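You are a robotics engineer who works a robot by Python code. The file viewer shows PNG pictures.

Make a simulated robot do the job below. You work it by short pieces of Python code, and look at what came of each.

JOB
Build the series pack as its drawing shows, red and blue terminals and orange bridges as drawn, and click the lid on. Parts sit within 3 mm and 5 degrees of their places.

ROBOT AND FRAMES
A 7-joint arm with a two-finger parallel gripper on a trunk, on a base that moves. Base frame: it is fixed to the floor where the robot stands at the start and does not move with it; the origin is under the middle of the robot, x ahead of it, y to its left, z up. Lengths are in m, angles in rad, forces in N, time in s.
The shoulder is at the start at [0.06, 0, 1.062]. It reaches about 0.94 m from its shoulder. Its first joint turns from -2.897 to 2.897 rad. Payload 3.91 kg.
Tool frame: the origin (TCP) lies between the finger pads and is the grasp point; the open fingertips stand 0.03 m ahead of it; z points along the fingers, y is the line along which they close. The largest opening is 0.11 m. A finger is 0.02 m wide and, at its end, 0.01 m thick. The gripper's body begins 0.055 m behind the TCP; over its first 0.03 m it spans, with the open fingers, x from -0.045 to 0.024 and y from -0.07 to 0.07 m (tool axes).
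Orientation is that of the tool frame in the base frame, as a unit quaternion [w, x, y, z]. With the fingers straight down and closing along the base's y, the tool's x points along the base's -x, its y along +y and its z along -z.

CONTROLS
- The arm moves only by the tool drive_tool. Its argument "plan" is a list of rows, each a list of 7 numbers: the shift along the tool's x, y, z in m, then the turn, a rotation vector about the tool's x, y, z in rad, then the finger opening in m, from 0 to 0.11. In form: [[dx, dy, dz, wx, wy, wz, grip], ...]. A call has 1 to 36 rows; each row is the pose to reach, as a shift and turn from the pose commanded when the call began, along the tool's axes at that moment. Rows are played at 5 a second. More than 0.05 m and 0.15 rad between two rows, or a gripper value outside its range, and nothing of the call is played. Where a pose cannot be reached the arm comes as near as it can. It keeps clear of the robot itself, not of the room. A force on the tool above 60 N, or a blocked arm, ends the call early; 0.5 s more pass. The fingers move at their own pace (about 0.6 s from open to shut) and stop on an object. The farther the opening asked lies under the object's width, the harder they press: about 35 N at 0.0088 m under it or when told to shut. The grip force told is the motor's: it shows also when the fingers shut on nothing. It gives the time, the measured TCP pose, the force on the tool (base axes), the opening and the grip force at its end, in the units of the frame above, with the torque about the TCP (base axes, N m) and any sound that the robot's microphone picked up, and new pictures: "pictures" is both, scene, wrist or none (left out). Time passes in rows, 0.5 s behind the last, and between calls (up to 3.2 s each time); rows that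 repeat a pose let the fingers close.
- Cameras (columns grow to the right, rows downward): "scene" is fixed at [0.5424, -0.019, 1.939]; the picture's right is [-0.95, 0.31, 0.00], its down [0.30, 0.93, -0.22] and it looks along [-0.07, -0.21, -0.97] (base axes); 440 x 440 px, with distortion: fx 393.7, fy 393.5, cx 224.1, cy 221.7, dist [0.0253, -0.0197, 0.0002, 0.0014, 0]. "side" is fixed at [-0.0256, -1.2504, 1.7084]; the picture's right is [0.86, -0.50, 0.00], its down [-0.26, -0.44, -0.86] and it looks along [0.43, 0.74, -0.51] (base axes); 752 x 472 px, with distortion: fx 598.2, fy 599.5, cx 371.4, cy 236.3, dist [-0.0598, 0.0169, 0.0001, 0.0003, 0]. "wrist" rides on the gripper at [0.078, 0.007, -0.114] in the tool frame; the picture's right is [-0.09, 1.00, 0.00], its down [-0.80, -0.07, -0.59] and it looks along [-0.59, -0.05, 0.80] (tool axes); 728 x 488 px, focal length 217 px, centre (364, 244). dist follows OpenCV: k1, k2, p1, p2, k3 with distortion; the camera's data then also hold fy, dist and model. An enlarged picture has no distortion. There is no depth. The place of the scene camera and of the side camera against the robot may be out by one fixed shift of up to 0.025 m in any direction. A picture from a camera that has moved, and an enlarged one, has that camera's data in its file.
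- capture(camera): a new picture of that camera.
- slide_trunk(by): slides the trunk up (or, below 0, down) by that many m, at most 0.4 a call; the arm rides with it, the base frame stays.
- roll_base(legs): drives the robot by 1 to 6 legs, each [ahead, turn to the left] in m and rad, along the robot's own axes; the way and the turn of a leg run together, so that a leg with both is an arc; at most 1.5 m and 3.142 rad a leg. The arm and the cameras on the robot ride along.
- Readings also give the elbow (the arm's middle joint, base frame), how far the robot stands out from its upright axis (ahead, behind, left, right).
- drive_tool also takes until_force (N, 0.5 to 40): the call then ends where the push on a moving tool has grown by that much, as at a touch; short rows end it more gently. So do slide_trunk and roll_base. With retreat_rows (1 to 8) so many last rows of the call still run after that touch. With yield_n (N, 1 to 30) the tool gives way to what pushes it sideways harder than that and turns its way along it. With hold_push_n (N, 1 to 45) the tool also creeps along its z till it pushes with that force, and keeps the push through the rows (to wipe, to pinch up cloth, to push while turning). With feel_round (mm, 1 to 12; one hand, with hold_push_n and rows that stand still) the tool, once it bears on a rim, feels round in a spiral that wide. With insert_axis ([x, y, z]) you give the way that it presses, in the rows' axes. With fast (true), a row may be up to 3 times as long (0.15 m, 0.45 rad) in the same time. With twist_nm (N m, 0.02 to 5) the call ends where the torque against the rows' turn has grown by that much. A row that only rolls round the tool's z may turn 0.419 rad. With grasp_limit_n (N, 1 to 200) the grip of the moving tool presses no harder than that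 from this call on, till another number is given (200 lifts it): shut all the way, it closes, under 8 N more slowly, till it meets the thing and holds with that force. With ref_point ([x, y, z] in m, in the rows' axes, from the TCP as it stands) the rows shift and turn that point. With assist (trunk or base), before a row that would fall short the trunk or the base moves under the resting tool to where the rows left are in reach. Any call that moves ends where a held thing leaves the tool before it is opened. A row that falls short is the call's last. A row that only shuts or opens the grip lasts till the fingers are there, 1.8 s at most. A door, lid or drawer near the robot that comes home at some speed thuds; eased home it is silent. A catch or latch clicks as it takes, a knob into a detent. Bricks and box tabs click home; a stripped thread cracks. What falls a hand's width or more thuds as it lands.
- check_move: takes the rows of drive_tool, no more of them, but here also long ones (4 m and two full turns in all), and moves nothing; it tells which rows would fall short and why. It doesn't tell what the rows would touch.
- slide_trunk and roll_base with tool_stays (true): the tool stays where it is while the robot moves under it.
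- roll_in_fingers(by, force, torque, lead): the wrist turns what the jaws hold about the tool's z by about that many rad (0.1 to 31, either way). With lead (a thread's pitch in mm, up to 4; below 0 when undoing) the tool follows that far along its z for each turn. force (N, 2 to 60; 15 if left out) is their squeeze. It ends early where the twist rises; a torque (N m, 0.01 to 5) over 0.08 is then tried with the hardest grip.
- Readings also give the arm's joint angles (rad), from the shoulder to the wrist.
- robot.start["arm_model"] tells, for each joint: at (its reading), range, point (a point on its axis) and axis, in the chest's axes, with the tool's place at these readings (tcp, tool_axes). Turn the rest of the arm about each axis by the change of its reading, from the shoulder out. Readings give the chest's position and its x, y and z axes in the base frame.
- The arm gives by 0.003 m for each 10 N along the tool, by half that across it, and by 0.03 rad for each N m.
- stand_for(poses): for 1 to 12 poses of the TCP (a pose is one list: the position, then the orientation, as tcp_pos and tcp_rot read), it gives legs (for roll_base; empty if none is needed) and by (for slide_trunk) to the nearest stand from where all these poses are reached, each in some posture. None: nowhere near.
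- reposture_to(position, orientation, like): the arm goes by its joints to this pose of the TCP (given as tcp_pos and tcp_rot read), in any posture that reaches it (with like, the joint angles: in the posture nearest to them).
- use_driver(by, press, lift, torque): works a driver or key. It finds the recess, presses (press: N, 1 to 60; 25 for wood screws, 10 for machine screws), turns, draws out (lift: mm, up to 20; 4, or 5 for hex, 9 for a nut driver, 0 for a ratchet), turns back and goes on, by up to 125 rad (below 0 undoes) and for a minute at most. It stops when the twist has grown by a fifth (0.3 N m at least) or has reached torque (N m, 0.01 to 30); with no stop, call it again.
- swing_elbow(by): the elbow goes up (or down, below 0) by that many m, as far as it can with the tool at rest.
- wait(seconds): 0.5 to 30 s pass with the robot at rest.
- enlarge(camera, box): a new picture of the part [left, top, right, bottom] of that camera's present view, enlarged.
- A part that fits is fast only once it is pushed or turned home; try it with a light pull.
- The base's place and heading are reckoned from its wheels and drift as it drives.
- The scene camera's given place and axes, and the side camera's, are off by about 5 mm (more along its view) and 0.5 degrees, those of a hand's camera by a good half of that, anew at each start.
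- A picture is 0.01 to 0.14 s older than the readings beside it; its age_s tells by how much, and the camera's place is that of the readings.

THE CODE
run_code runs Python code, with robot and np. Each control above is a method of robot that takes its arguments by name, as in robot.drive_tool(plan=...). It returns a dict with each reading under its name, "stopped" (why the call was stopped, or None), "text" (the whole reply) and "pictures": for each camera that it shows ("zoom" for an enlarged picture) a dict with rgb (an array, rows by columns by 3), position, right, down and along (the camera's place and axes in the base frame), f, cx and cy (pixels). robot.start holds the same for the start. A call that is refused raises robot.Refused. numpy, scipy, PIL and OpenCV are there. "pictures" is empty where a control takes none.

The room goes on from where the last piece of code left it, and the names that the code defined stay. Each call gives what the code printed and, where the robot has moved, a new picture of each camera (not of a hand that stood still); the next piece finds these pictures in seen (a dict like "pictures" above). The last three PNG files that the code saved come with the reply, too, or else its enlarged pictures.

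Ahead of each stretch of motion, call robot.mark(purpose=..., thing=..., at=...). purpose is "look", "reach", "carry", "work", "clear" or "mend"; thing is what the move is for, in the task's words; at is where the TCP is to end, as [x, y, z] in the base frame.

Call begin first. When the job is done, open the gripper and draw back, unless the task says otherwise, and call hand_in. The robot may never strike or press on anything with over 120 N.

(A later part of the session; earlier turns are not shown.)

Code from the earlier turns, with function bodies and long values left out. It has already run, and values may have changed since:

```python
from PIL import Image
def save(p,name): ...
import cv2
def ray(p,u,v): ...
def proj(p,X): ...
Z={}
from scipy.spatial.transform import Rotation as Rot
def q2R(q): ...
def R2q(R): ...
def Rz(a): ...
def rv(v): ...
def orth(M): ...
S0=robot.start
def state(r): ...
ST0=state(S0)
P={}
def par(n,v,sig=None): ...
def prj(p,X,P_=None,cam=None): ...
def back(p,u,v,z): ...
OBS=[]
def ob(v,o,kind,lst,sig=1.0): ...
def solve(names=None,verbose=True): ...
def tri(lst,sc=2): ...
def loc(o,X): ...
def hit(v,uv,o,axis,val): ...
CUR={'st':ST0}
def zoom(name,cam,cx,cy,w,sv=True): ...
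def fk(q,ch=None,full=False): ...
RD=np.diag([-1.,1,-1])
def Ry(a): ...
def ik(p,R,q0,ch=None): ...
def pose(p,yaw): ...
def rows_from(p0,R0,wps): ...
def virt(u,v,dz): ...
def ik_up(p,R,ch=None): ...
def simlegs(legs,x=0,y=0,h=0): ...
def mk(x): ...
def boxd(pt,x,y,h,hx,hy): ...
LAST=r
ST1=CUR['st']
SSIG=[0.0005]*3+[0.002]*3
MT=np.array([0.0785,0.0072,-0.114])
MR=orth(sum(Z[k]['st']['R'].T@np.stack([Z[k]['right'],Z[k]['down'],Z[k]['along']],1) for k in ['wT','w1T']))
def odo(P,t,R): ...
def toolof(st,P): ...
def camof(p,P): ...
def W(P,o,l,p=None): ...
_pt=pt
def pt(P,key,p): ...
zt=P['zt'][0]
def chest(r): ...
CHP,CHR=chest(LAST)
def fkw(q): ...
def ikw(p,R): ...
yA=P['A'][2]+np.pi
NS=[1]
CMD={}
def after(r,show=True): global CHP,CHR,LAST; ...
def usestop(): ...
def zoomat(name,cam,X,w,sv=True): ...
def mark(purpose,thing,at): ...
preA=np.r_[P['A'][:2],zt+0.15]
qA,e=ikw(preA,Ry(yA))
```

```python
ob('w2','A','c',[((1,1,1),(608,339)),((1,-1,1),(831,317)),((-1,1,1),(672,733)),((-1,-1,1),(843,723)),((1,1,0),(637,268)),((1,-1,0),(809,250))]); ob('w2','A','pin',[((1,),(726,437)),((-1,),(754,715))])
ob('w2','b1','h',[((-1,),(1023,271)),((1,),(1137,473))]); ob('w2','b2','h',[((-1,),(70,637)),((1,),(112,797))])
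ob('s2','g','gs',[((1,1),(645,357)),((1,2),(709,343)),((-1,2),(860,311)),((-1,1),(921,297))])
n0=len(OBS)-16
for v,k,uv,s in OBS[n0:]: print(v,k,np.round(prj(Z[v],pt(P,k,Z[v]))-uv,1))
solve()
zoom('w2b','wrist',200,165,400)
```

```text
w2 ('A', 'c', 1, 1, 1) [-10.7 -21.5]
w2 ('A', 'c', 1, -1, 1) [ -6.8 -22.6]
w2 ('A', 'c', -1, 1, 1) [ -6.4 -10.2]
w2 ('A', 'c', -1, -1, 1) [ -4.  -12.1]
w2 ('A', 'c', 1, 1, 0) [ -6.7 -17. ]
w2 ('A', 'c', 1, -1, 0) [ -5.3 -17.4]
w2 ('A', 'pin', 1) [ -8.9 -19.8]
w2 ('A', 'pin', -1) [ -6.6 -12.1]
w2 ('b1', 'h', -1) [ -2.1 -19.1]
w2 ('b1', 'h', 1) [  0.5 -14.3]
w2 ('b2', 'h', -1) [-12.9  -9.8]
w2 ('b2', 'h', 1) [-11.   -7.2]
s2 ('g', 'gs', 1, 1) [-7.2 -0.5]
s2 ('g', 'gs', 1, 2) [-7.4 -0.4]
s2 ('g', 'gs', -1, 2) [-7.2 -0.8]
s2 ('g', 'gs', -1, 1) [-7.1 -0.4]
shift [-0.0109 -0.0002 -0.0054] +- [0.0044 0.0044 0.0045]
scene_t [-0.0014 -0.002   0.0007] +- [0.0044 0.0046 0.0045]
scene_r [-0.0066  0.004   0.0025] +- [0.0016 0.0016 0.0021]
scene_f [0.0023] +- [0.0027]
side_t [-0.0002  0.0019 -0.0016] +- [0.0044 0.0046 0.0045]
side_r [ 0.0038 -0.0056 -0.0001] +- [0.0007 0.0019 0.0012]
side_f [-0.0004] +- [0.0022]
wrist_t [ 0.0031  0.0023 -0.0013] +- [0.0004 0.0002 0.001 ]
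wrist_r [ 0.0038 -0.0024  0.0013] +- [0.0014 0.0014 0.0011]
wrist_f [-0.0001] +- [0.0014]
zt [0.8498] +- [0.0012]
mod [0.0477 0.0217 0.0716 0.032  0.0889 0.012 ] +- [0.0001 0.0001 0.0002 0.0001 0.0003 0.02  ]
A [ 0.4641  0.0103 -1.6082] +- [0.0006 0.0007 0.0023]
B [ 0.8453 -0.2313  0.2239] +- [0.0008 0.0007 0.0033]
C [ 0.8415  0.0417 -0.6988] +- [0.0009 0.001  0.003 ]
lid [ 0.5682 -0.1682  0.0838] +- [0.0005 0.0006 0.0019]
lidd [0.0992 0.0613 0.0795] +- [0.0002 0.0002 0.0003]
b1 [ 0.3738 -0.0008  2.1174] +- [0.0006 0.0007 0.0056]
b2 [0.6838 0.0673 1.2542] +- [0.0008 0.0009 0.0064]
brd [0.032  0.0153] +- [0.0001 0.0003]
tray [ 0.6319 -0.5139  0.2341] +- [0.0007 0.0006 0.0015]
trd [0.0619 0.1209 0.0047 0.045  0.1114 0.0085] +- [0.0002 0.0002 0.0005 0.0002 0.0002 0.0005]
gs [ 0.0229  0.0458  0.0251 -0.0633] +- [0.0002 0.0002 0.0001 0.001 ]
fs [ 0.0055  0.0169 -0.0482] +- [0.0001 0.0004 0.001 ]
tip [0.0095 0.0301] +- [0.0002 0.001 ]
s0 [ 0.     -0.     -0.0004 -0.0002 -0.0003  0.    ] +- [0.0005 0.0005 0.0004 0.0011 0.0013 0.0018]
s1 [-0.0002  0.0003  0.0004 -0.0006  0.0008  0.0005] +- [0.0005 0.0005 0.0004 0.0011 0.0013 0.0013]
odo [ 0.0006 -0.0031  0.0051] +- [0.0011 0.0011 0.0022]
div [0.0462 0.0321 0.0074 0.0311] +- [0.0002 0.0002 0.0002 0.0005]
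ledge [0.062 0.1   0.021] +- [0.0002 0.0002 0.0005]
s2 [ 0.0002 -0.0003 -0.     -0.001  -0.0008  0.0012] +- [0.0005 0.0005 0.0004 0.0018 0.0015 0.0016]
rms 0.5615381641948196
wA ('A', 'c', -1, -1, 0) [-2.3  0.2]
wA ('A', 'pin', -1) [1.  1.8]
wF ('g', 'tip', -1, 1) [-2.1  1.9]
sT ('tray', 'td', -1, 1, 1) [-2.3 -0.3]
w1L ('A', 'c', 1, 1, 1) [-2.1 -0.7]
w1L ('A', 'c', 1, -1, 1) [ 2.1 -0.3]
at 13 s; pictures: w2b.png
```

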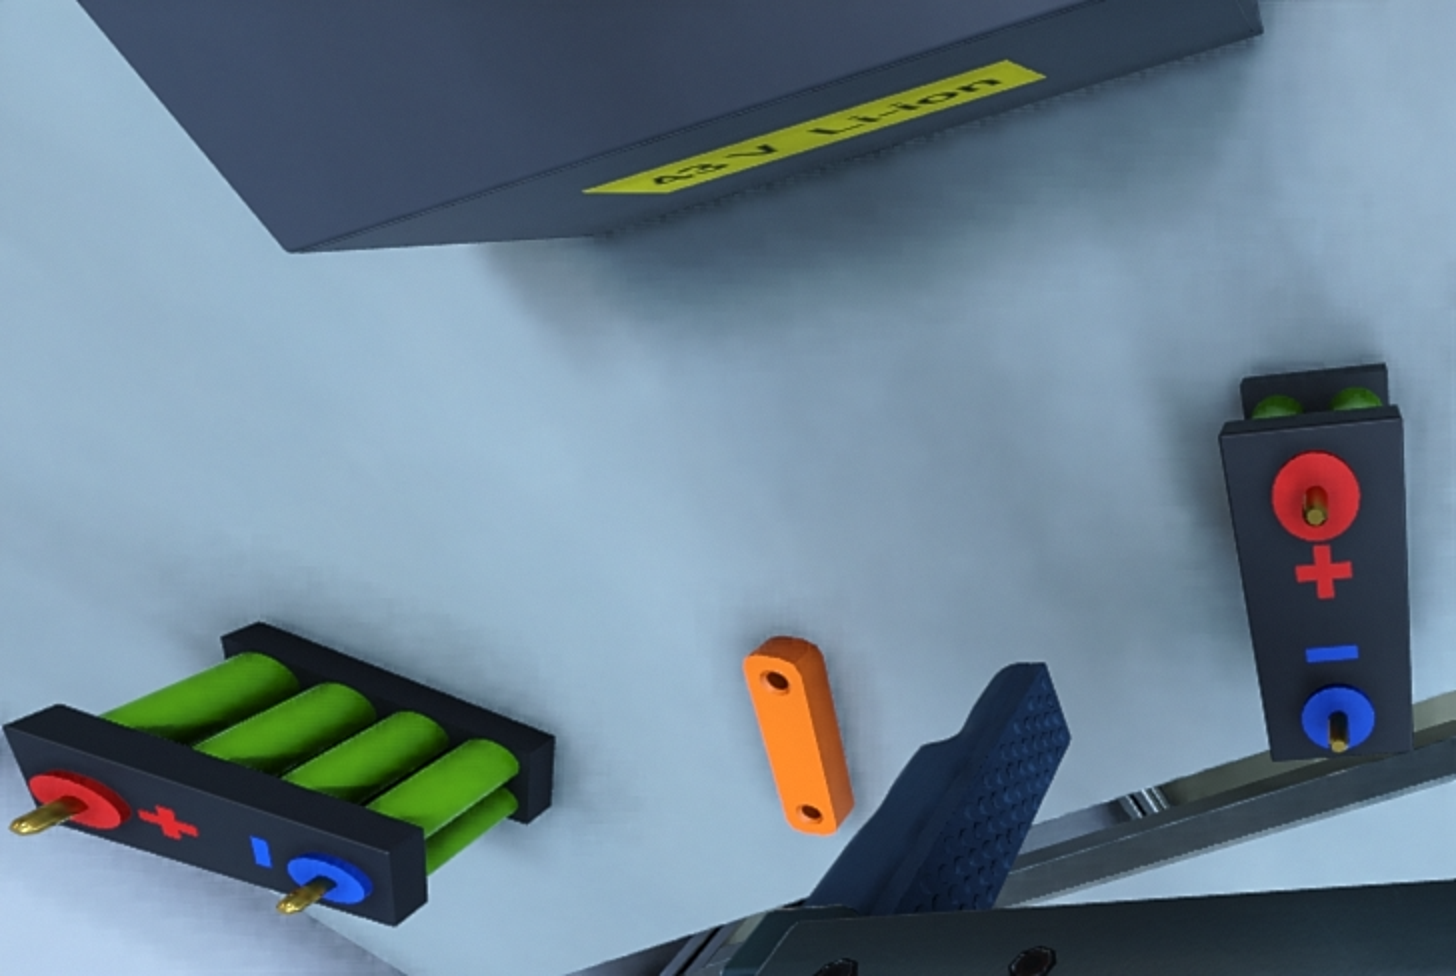

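```python
ob('w2b','C','c',[((1,-1,0),(260,621)),((-1,-1,0),(554,737)),((-1,1,0),(552,805)),((1,-1,1),(3,728)),((-1,-1,1),(388,851)),((-1,1,1),(395,926))])
ob('w2b','lid','lc',[((1,1,1),(287,252)),((-1,1,0),(1263,33))])
solve(verbose=False); zt=P['zt'][0]
for k in ['zt','tray','A','wrist_t','mod']: print(k,np.round(P[k],4))
from scipy.spatial.transform import Slerp
def path(pts,R1=None,g1=None,rad=0.04,vmax=0.045,wmax=0.14,acc=0.012,rspan=(0,1),gspan=(0,1),v0=0.0,v1=0.0):
    """rounded polyline from the commanded pose, eased at both ends; list of (p,R,g)"""
    pts=[CMD['p']]+[np.array(p,float) for p in pts]; R0=CMD['R']; R1=R0 if R1 is None else R1; g0=CMD['g']; g1=g0 if g1 is None else g1
    D=[pts[0]]
    for i in range(1,len(pts)-1):
        a,b,c=pts[i-1:i+2]; la,lc=np.linalg.norm(a-b),np.linalg.norm(c-b); rr=rad[i-1] if np.ndim(rad) else rad
        s=b+(a-b)/la*min(rr,la*(0.95 if i==1 else 0.5)); e=b+(c-b)/lc*min(rr,lc*(0.95 if i==len(pts)-2 else 0.5))
        D+=[(1-t)**2*s+2*t*(1-t)*b+t*t*e for t in np.linspace(0,1,25)]
    D=np.array(D+[pts[-1]]); S=np.r_[0,np.cumsum(np.linalg.norm(np.diff(D,axis=0),axis=1))]; L=S[-1]
    w=Rot.from_matrix(R1@R0.T).as_rotvec(); u=np.linspace(0,1,600)
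    def fr(u,sp):
        x=np.clip((u-sp[0])/(sp[1]-sp[0]),0,1); return 0.6*x+0.4*(3*x*x-2*x**3)
    cost=np.r_[0,np.cumsum(np.maximum(np.diff(u)*L,np.diff(fr(u,rspan))*np.linalg.norm(w)*vmax/wmax))]; Ct=cost[-1]
    n=1
    while True:
        k=np.arange(n); v=np.minimum(vmax,np.minimum(v0+acc*(k+0.7),v1+acc*(n-k-0.3)))
        if v.sum()>=Ct: break
        n+=1
    us=np.interp(np.cumsum(v)/v.sum()*Ct,cost,u)
    return [(np.array([np.interp(x*L,S,D[:,j]) for j in range(3)]),rv(w*fr(x,rspan))@R0,g0+(g1-g0)*fr(x,gspan)) for x in us]
def go(wps,check=True,**kw):
    rows=rows_from(CMD['p'],CMD['R'],wps); assert len(rows)<=36,len(rows)
    if check:
        t=robot.check_move(plan=rows)['text']; assert t.startswith('every row'),t
    r=robot.drive_tool(plan=rows,**kw)
    CMD.update(p=np.array(wps[-1][0]),R=wps[-1][1],g=wps[-1][2])
    after(r); return r
def hold(w,g=None,n=1): return [(w[-1][0],w[-1][1],w[-1][2] if g is None else g)]*n
def here(): return [(CMD['p'],CMD['R'],CMD['g'])]
GZ=0.078
gA=np.r_[P['A'][:2],zt+GZ]; yA=P['A'][2]+np.pi
mark('reach','first battery module',gA)
w=path([gA+[0,0,0.04],gA],Ry(yA),0.064,acc=0.007,gspan=(0,0.8)); w+=hold(w)+hold(w,0.0,2)
r=go(w)
zoomat('w3','wrist',W(P,'A',[0.03,0,0.05]),400)
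```

```text
zt [0.8497]
tray [ 0.6319 -0.5139  0.2341]
A [ 0.4641  0.0103 -1.6083]
wrist_t [ 0.0031  0.0023 -0.0013]
mod [0.0477 0.0217 0.0716 0.032  0.0889 0.012 ]
t: 15.6 | tcp_pos: [0.4633, 0.0102, 0.9265] | tcp_rot: [0.001, -0.692, 0.722, 0.001] | contact_force: [0.7, 0.4, -0.1] | mean force: [0.2, 0.13, 0.24] | moment: [0.09, 0.02, -0.01] | finger_gap: 0.044 | finger_force: 34.8 | joint angles: [-0.745, 0.508, 0.024, 2.231, -0.028, 0.403, -0.52] | elbow: [0.3696, -0.1346, 1.4367] | joints allow a turn about the tool's z of: [4.538, -3.491] | trunk travel left (down, up): [-0.571, 0.039]
    s3 meas-cmd mm [-0.8 -0.1 -1.2] mrad [ 2.8 -0.1 -4.9] stopped None
at 16 s; pictures: scene, wrist, side, w3.png
```

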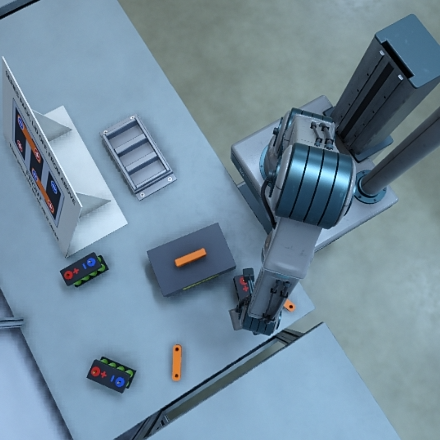

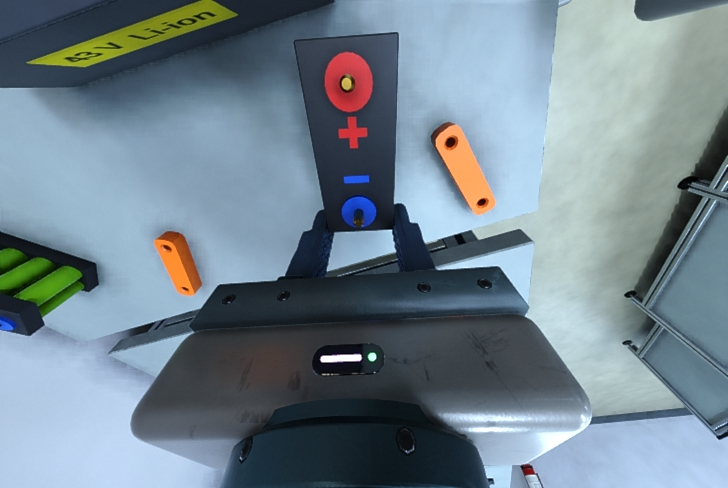

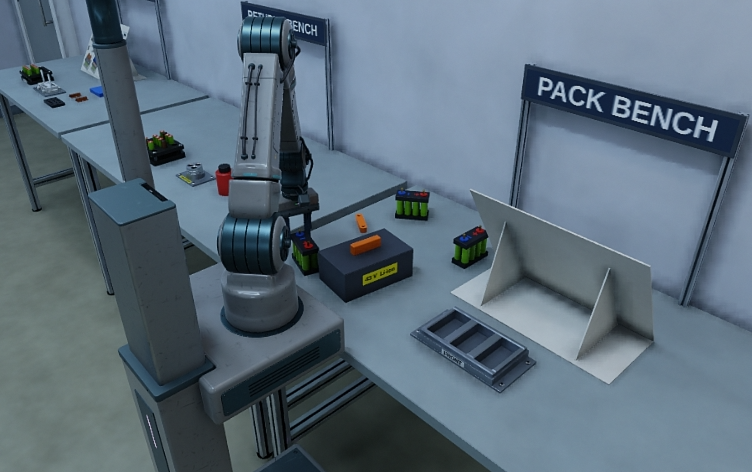

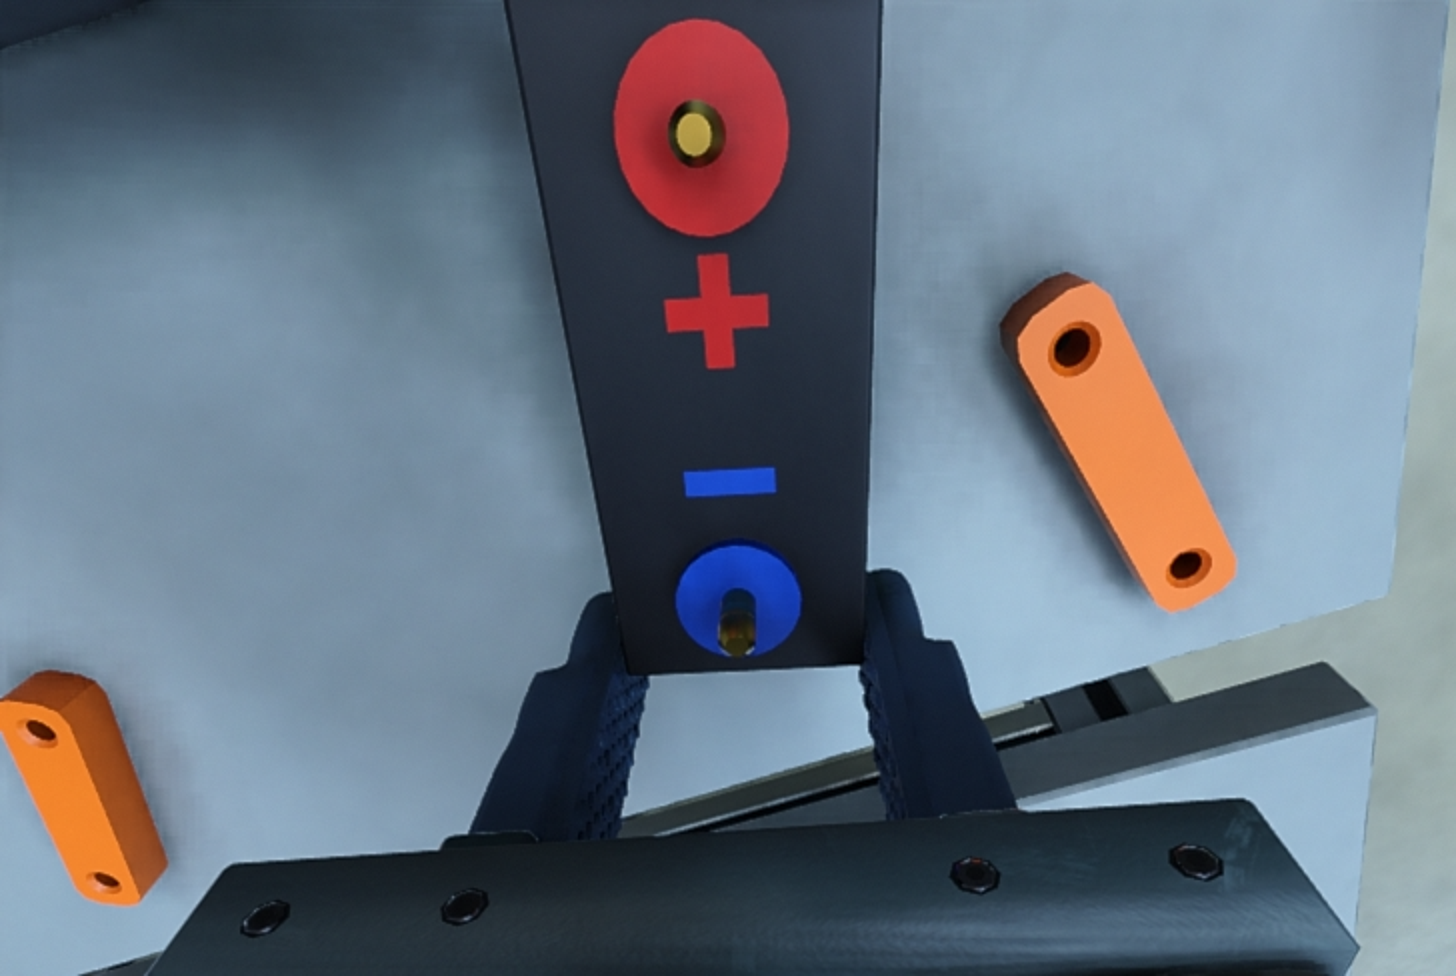

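```python
for x in w: print(np.round(x[0],4),round(x[2],4))
print(r['text'])
def overlay(v,objs,name=None):
    p=Z[v]; im=cv2.resize(np.asarray(p['rgb']).astype(np.uint8),None,fx=2,fy=2,interpolation=cv2.INTER_CUBIC)
    for o,kind in objs:
        ks={'mod':[('c',a,b,c) for a in(1,-1) for b in(1,-1) for c in(0,1)]+[('pin',1),('pin',-1)],'lid':[('lc',a,b,c) for a in(1,-1) for b in(1,-1) for c in(0,1)],'br':[('h',1),('h',-1)],'tray':[(k,a,b) for k in('tc','ts','tl') for a in(1,-1) for b in(1,-1)]}[kind]
        for k in ks:
            uv=prj(p,pt(P,(o,)+k,p))*2-0.5
            if np.abs(uv).max()<5000: cv2.circle(im,(int(uv[0]*16),int(uv[1]*16)),64,(255,255,0),1,cv2.LINE_AA,4)
    Image.fromarray(im).save((name or v)+'.png')
zoom('w3b','wrist',350,150,440,False); overlay('w3b',[('A','mod'),('lid','lid'),('b1','br'),('b2','br')])
zoom('s3','side',385,240,240,False); overlay('s3',[('A','mod'),('B','mod'),('C','mod'),('lid','lid'),('b2','br')])
zoom('c3','scene',245,290,110,False); overlay('c3',[('A','mod'),('lid','lid'),('b1','br')])
```

```text
[0.4655 0.0026 1.0011] 0.1081
[0.4651 0.0045 0.9917] 0.1018
[0.4647 0.007  0.9768] 0.0893
[0.4643 0.0093 0.9562] 0.0718
[0.4641 0.0101 0.9412] 0.064
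[0.4641 0.0103 0.9316] 0.064
[0.4641 0.0103 0.9277] 0.064
[0.4641 0.0103 0.9277] 0.064
[0.4641 0.0103 0.9277] 0.0
[0.4641 0.0103 0.9277] 0.0
t: 15.6
tcp_pos: [0.4633, 0.0102, 0.9265]
tcp_rot: [0.001, -0.692, 0.722, 0.001]
contact_force: [0.7, 0.4, -0.1]
mean force: [0.2, 0.13, 0.24]
moment: [0.09, 0.02, -0.01]
finger_gap: 0.044
finger_force: 34.8
joint angles: [-0.745, 0.508, 0.024, 2.231, -0.028, 0.403, -0.52]
elbow: [0.3696, -0.1346, 1.4367]
joints allow a turn about the tool's z of: [4.538, -3.491]
trunk travel left (down, up): [-0.571, 0.039]
robot x, y, heading: [0.1886, -0.3296, 0.22]
stands out: [0.401, 0.25, 0.33, 0.258]
chest position: [0.1887, -0.3284, 1.1267]
chest axes: [[0.9764, 0.2158, -0.0001], [-0.2158, 0.9764, -0.0001], [0.0, 0.0001, 1.0]]
at 16 s; pictures: w3b.png, s3.png, c3.png
```

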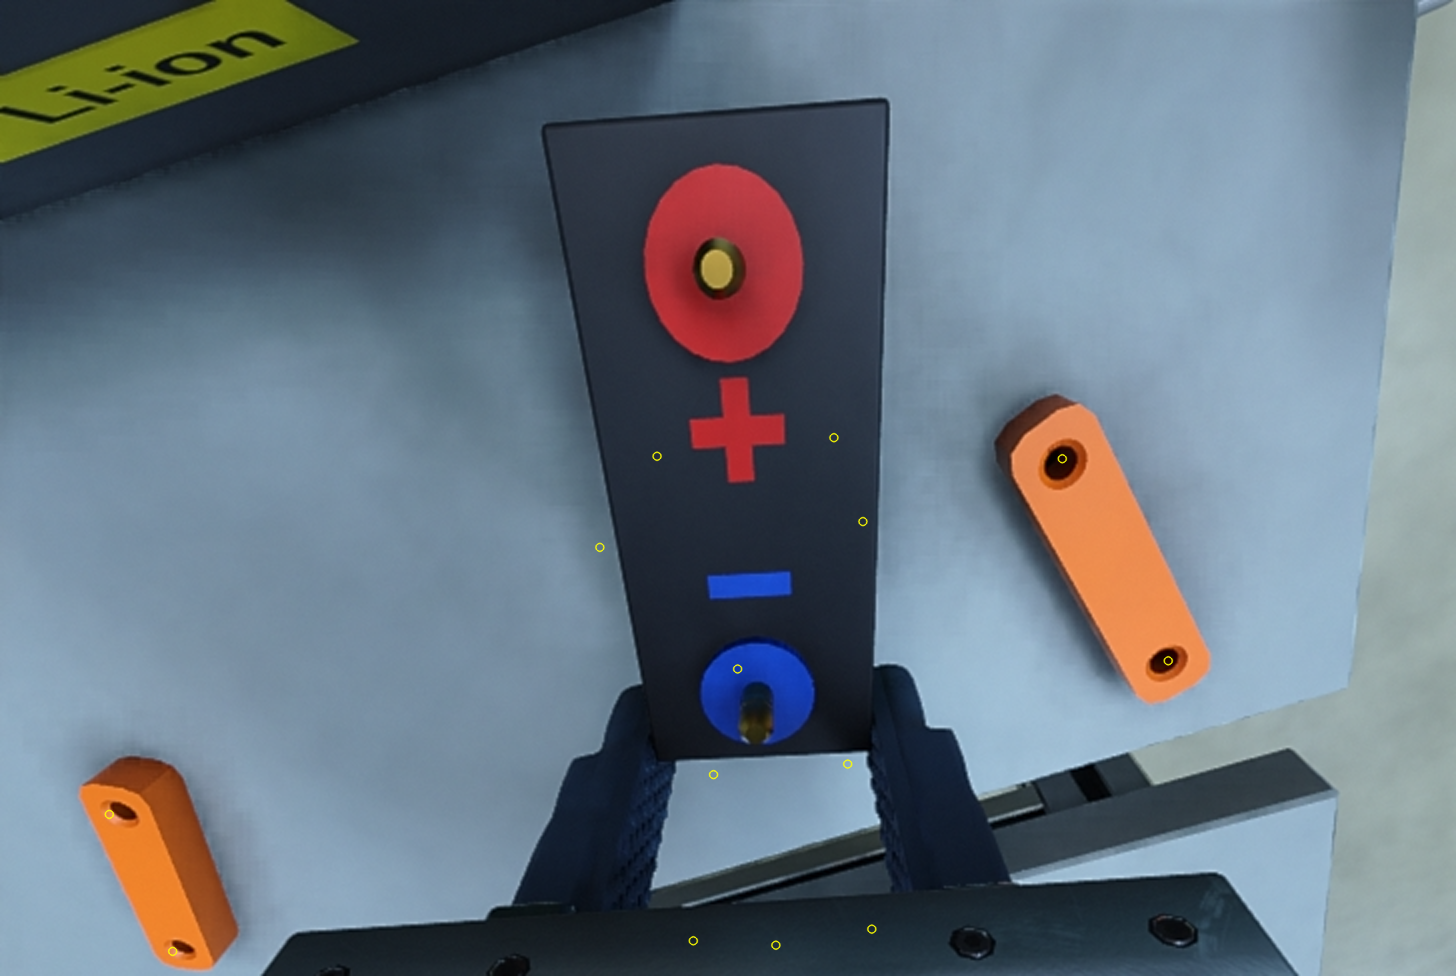

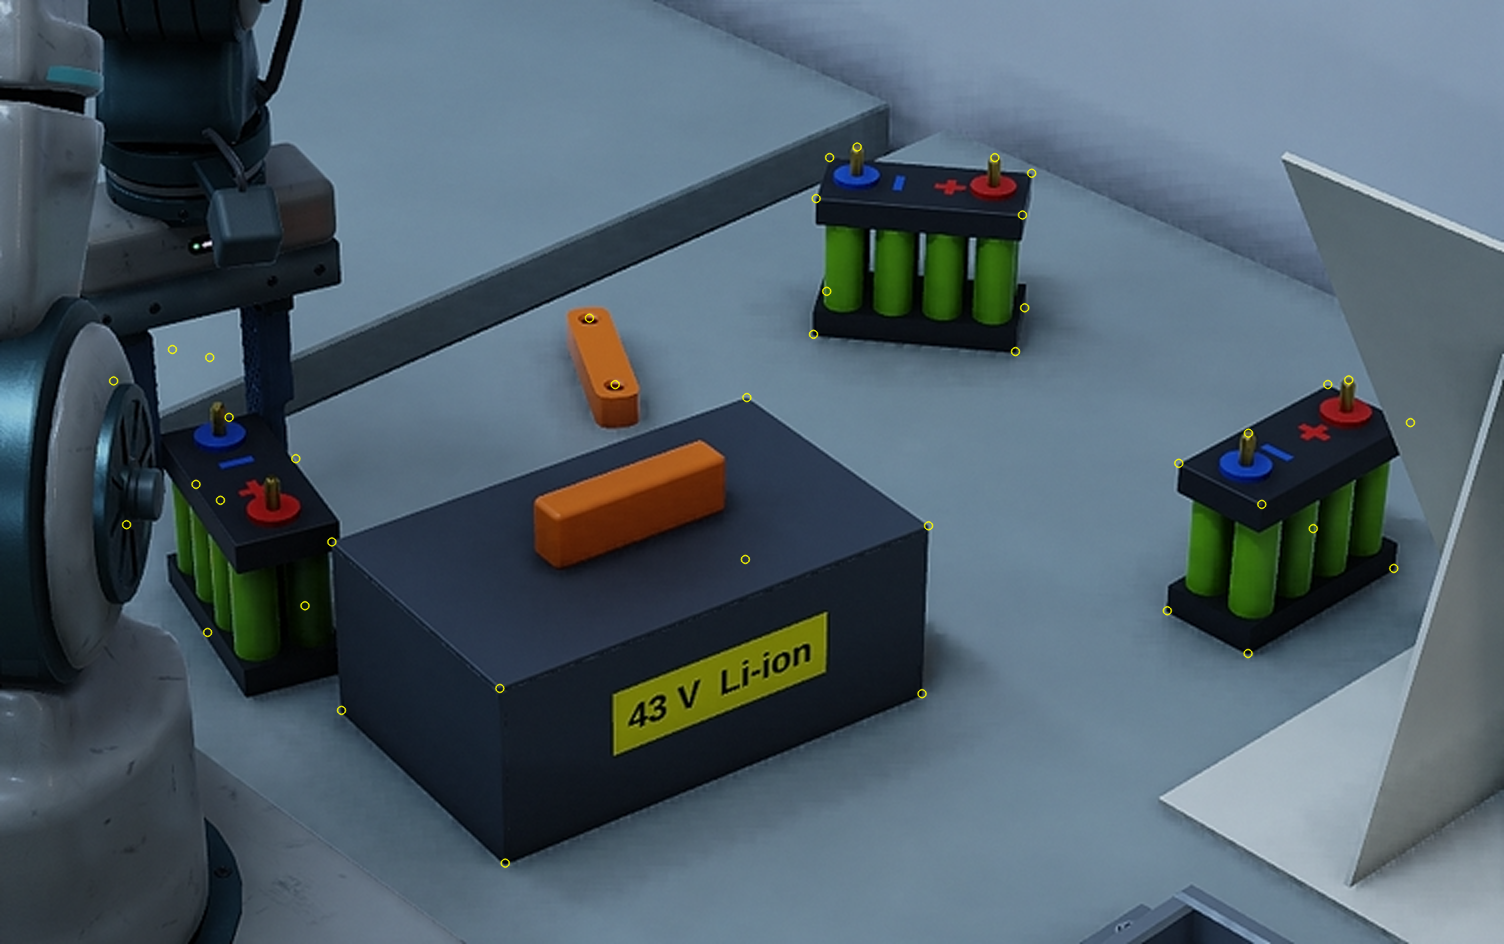

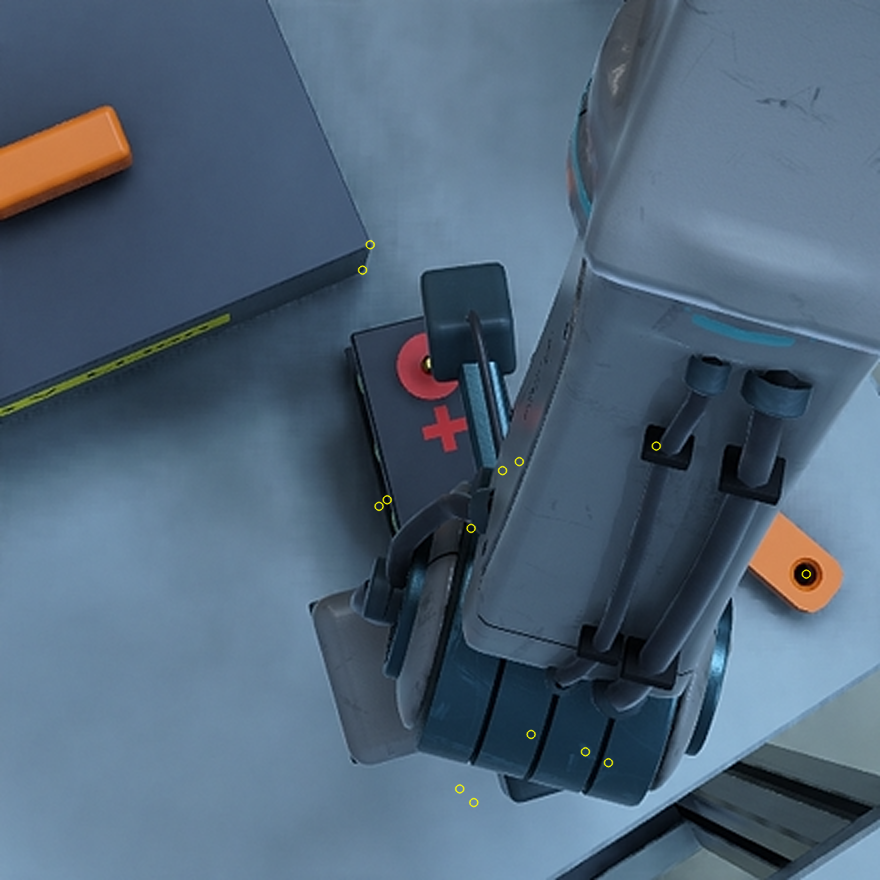

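```python
par('A2',P['A']+[0,-0.047,0])
ob('w3b','A2','c',[((1,1,1),(542,125)),((1,-1,1),(889,98)),((-1,1,1),(655,761)),((-1,-1,1),(871,751))]); ob('w3b','A2','pin',[((1,),(716,269))])
ob('w3b','b1','h',[((-1,),(1063,464)),((1,),(1167,663))]); ob('w3b','b2','h',[((-1,),(119,813)),((1,),(179,950))])
ob('s3','A2','c',[((1,-1,1),(235,546)),((1,1,1),(338,521)),((1,-1,0),(247,696))]); ob('s3','A2','pin',[((1,),(271,478)),((-1,),(217,403))])
ob('s3','g','gs',[((1,1),(107,319)),((1,2),(155,308)),((-1,2),(272,281)),((-1,1),(319,270))])
ob('c3','A2','c',[((1,1,1),(352,334))])
solve(verbose=False); zt=P['zt'][0]
for k in ['zt','A','A2','s3','wrist_t','mod']: print(k,np.round(P[k],4))
gA=np.r_[P['A2'][:2],zt+GZ]; yA=P['A2'][2]+np.pi
assert abs(gA[1]+0.037)<0.01 and abs(yA-1.53)<0.06
mark('mend','first battery module',gA)
w0=hold(here(),0.064); CMD['g']=0.064
w=w0+path([gA],Ry(yA),0.064,acc=0.007); w+=hold(w)+hold(w,0.0,2)
r=go(w)
zoom('w4','wrist',364,200,330)
```

```text
zt [0.8487]
A [ 0.4638  0.0111 -1.6079]
A2 [ 0.4601 -0.0407 -1.6483]
s3 [ 0.0004 -0.0005  0.0009 -0.0008 -0.0002  0.0007]
wrist_t [ 0.0032  0.0023 -0.0015]
mod [0.0478 0.0218 0.0717 0.0321 0.0891 0.012 ]
t: 18.2 | tcp_pos: [0.4598, -0.0399, 0.9261] | tcp_rot: [0.001, -0.681, 0.732, 0.0] | contact_force: [0.0, -0.4, 0.3] | mean force: [-0.51, -0.12, -0.02] | moment: [-0.03, -0.12, -0.02] | finger_gap: 0.0441 | finger_force: 34.5 | joint angles: [-0.674, 0.456, 0.021, 2.365, -0.031, 0.319, -0.557] | elbow: [0.3749, -0.1591, 1.4476] | joints allow a turn about the tool's z of: [4.712, -3.491] | trunk travel left (down, up): [-0.571, 0.039]
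    s4 meas-cmd mm [-0.3  0.8 -0.6] mrad [ 1.4 -1.5  5.3] stopped None
at 18 s; pictures: scene, wrist, side, w4.png
```

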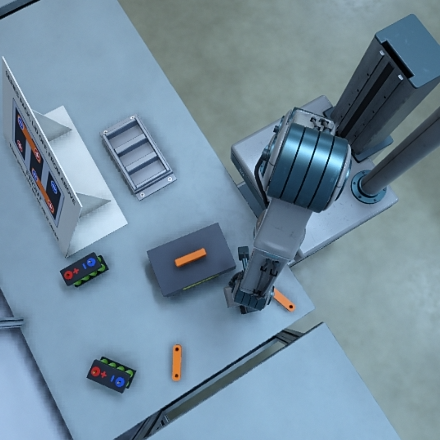

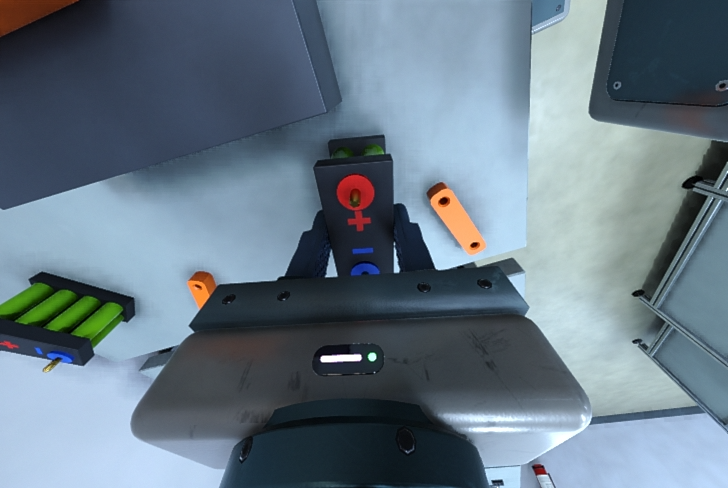

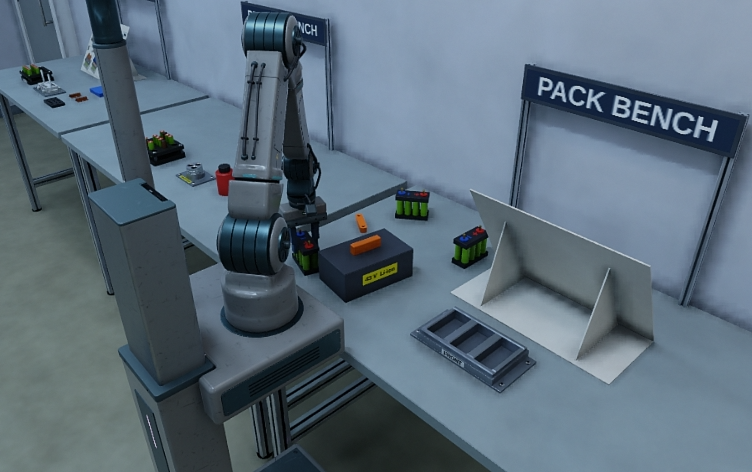

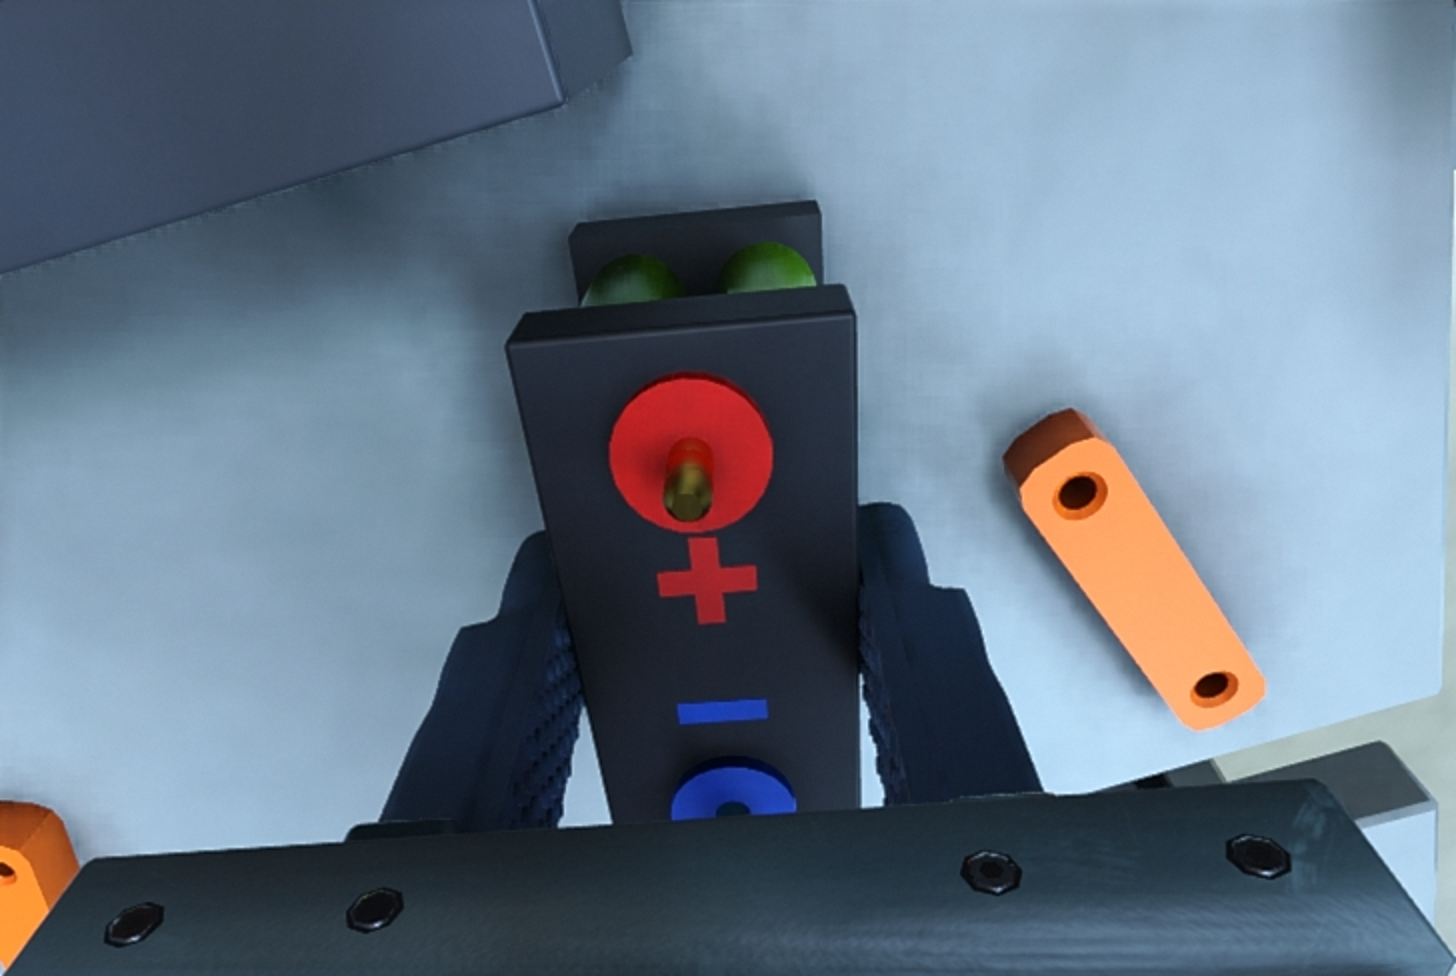

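```python
usestop(); par('A3',P['A2'].copy())
ob('w4','A3','c',[((1,1,1),(505,347)),((1,-1,1),(856,313)),((1,1,0),(578,223)),((1,-1,0),(817,200))]); ob('w4','A3','pin',[((1,),(687,504))])
ob('w4','b1','h',[((-1,),(1080,495)),((1,),(1214,688))]); ob('w4','lid','lc',[((-1,1,1),(563,104)),((-1,1,0),(633,54))])
solve(verbose=False); zt=P['zt'][0]
for k in ['zt','A2','A3','s4','tray','wrist_t','mod']: print(k,np.round(P[k],4))
ty=P['tray'][2]; PITCH=0.064
tg=W(P,'tray',[0,PITCH,0.005+GZ]); hov=tg+[0,0,0.026+0.012]; zc=zt+GZ+0.135
mark('carry','first battery module into the left pocket',tg)
w=path([np.r_[CMD['p'][:2],zc],[0.575,-0.22,zc],np.r_[hov[:2],zc],hov],Ry(ty),rad=[0.035,0.1,0.07],rspan=(0.15,0.88))
print(len(w))
r=go(w)
zoom('w5','wrist',330,190,420); zoomat('s5','side',W(P,'tray',[0,0.02,0.085]),250)
```

```text
zt [0.8486]
A2 [ 0.4598 -0.0404 -1.6479]
A3 [ 0.4608 -0.0406 -1.643 ]
s4 [ 0.0011 -0.0008 -0.0001  0.0006 -0.0015 -0.0007]
tray [ 0.6321 -0.5136  0.2349]
wrist_t [ 0.0033  0.0023 -0.0016]
mod [0.0478 0.0218 0.0717 0.0321 0.089  0.012 ]
18
t: 22.3 | tcp_pos: [0.6153, -0.4505, 0.9706] | tcp_rot: [0.0, -0.118, 0.993, 0.001] | contact_force: [0.7, 0.6, -4.2] | moment: [0.0, 0.02, 0.03] | finger_gap: 0.0441 | finger_force: 35.0 | joint angles: [0.19, 0.443, -0.445, 2.213, 0.363, 0.555, -0.927] | elbow: [0.4405, -0.3286, 1.4533] | joints allow a turn about the tool's z of: [4.712, -3.491] | trunk travel left (down, up): [-0.571, 0.039]
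    s5 meas-cmd mm [-1.9  0.9  1. ] mrad [2.  0.2 1.7] stopped None
at 22 s; pictures: scene, wrist, side, w5.png, s5.png
```

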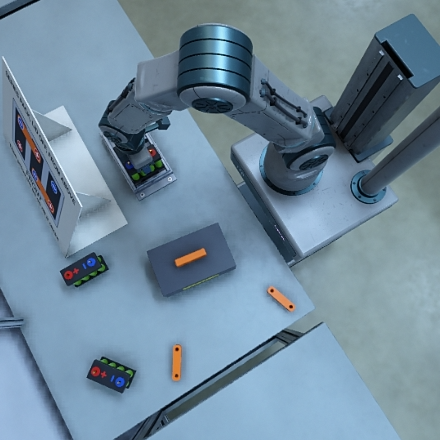

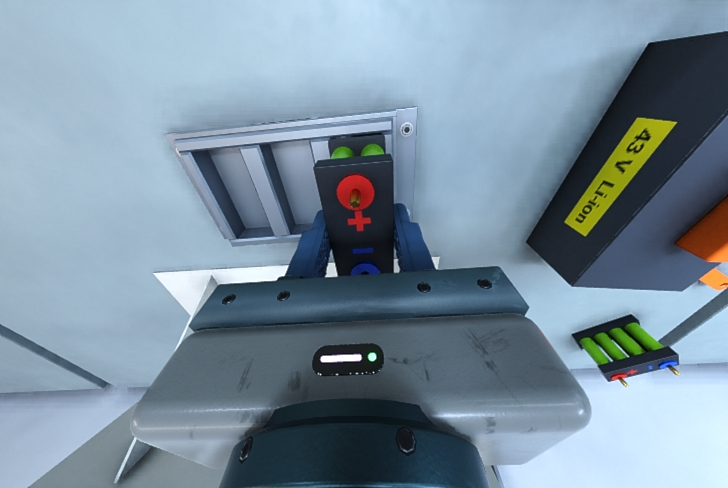

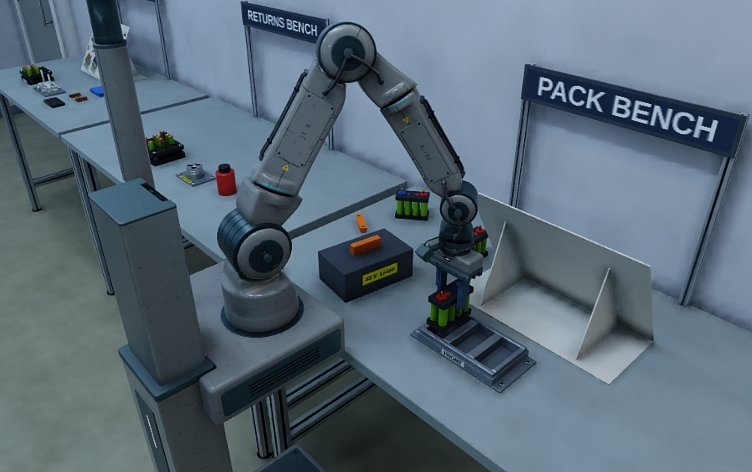

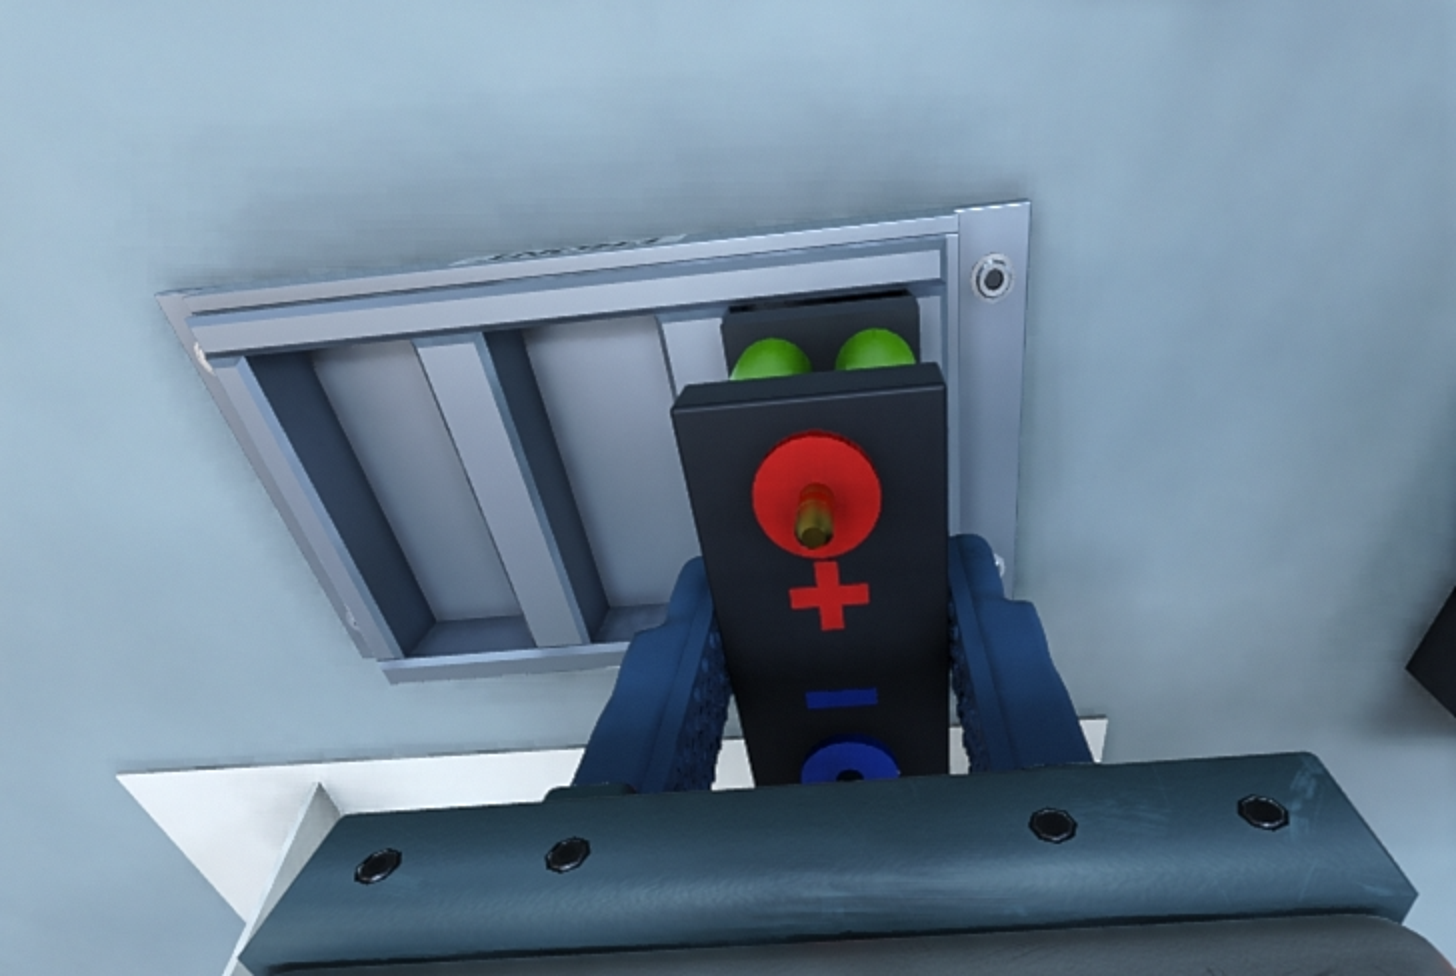

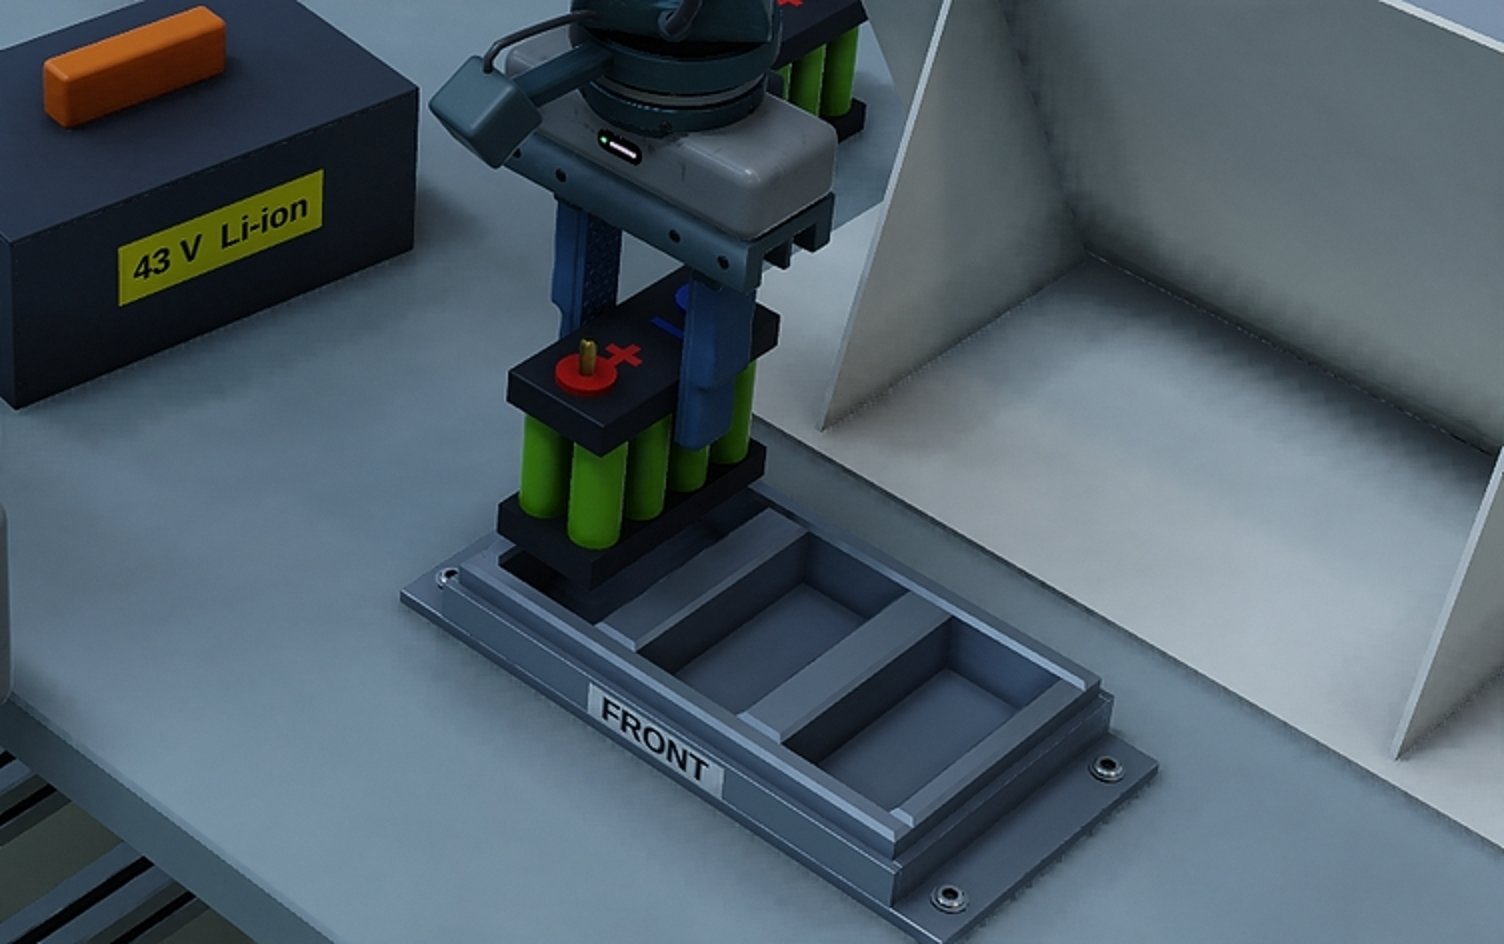

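```python
par('A5',np.r_[W(P,'tray',[0,PITCH,0.043]),ty+np.pi,0,0],[1,1,1,1,0.01,0.01])
ob('w5','A5','c',[((1,1,1),(670,409)),((1,-1,1),(946,384)),((1,1,0),(728,311)),((1,-1,0),(915,294))]); ob('w5','A5','pin',[((1,),(814,535))])
ob('w5','tray','tc',[((-1,-1),(156,295)),((-1,1),(1031,201))]); ob('w5','tray','ts',[((-1,1),(993,277))]); ob('w5','tray','td',[((-1,-1,-1),(416,349)),((-1,-1,1),(474,343)),((-1,1,-1),(662,323))]); ob('w5','tray','tl',[((-1,1),(959,216))])
ob('s5','A5','c',[((1,-1,1),(509,370)),((1,1,1),(604,427)),((-1,1,1),(779,314)),((1,-1,0),(497,532)),((1,1,0),(590,592)),((-1,1,0),(764,474))]); ob('s5','A5','pin',[((1,),(587,341))])
ob('s5','g','gs',[((1,2),(560,176)),((-1,2),(674,236)),((-1,1),(723,262))])
def rel(o,f='tray'):
    v=P[o]; l=loc(f,v[:3] if len(v)>3 else np.r_[v[:2],P['zt'][0]]); y=(v[3] if len(v)>3 else v[2])-P[f][2]; y=(y+np.pi/4)%(np.pi/2)-np.pi/4
    print(o,'in',f,'mm',np.round(l*1000,2),'yaw mrad',round(y*1000,1),'tilt',np.round(Rz(-P[f][2])[:2,:2]@v[4:6]*1000,1) if len(v)>3 else ''); return l,y
def resid(*vs):
    for v in vs: print(v,' '.join('%s%s'%(''.join(map(str,k)),np.round(prj(Z[v],pt(P,k,Z[v]))-uv,1)) for vv,k,uv,s in OBS if vv==v))
solve(verbose=False); zt=P['zt'][0]
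for k in ['zt','s5','tray','wrist_t','mod','div']: print(k,np.round(P[k],4))
rel('A5'); resid('w5','s5')
t,R=toolof(CUR['st'],P); print('true-cmd',np.round((t-CMD['p'])*1000,1),np.round(Rot.from_matrix(R@CMD['R'].T).as_rotvec()*1000,1))
zoom('w5b','wrist',610,320,230)
```

```text
zt [0.8489]
s5 [ 0.0002 -0.0002 -0.0003  0.0007 -0.0005 -0.0014]
tray [ 0.6319 -0.5134  0.2352]
wrist_t [ 0.0033  0.0023 -0.0015]
mod [0.0478 0.0218 0.0717 0.0321 0.089  0.012 ]
div [0.0464 0.0322 0.0074 0.0314]
A5 in tray mm [-1.83 65.38 44.45] yaw mrad 0.4 tilt [5.  3.2]
w5 A5c111[-0.1 -0.4] A5c1-11[ 0.2 -0.7] A5c110[0.1 1. ] A5c1-10[-0.5  0.3] A5pin1[0.  0.3] traytc-1-1[-0.5 -0.6] traytc-11[-0.2  0.1] trayts-11[0.7 0.9] traytd-1-1-1[ 0.8 -0.4] traytd-1-11[-0.2 -0.2] traytd-11-1[0.6 0.3] traytl-11[-0.4 -0.3]
s5 A5c1-11[-0.6  0.3] A5c111[-0.4 -0.1] A5c-111[0.6 0.5] A5c1-10[0.2 0.3] A5c110[-0.1 -0.6] A5c-110[-0.8  0.5] A5pin1[ 0.6 -0.8] ggs12[-0.1 -0.5] ggs-12[-0.3 -0.2] ggs-11[-0.6 -0.2]
true-cmd [-1.7  0.7  0.7] [ 2.6 -0.2  0.3]
at 22 s; pictures: w5b.png
```

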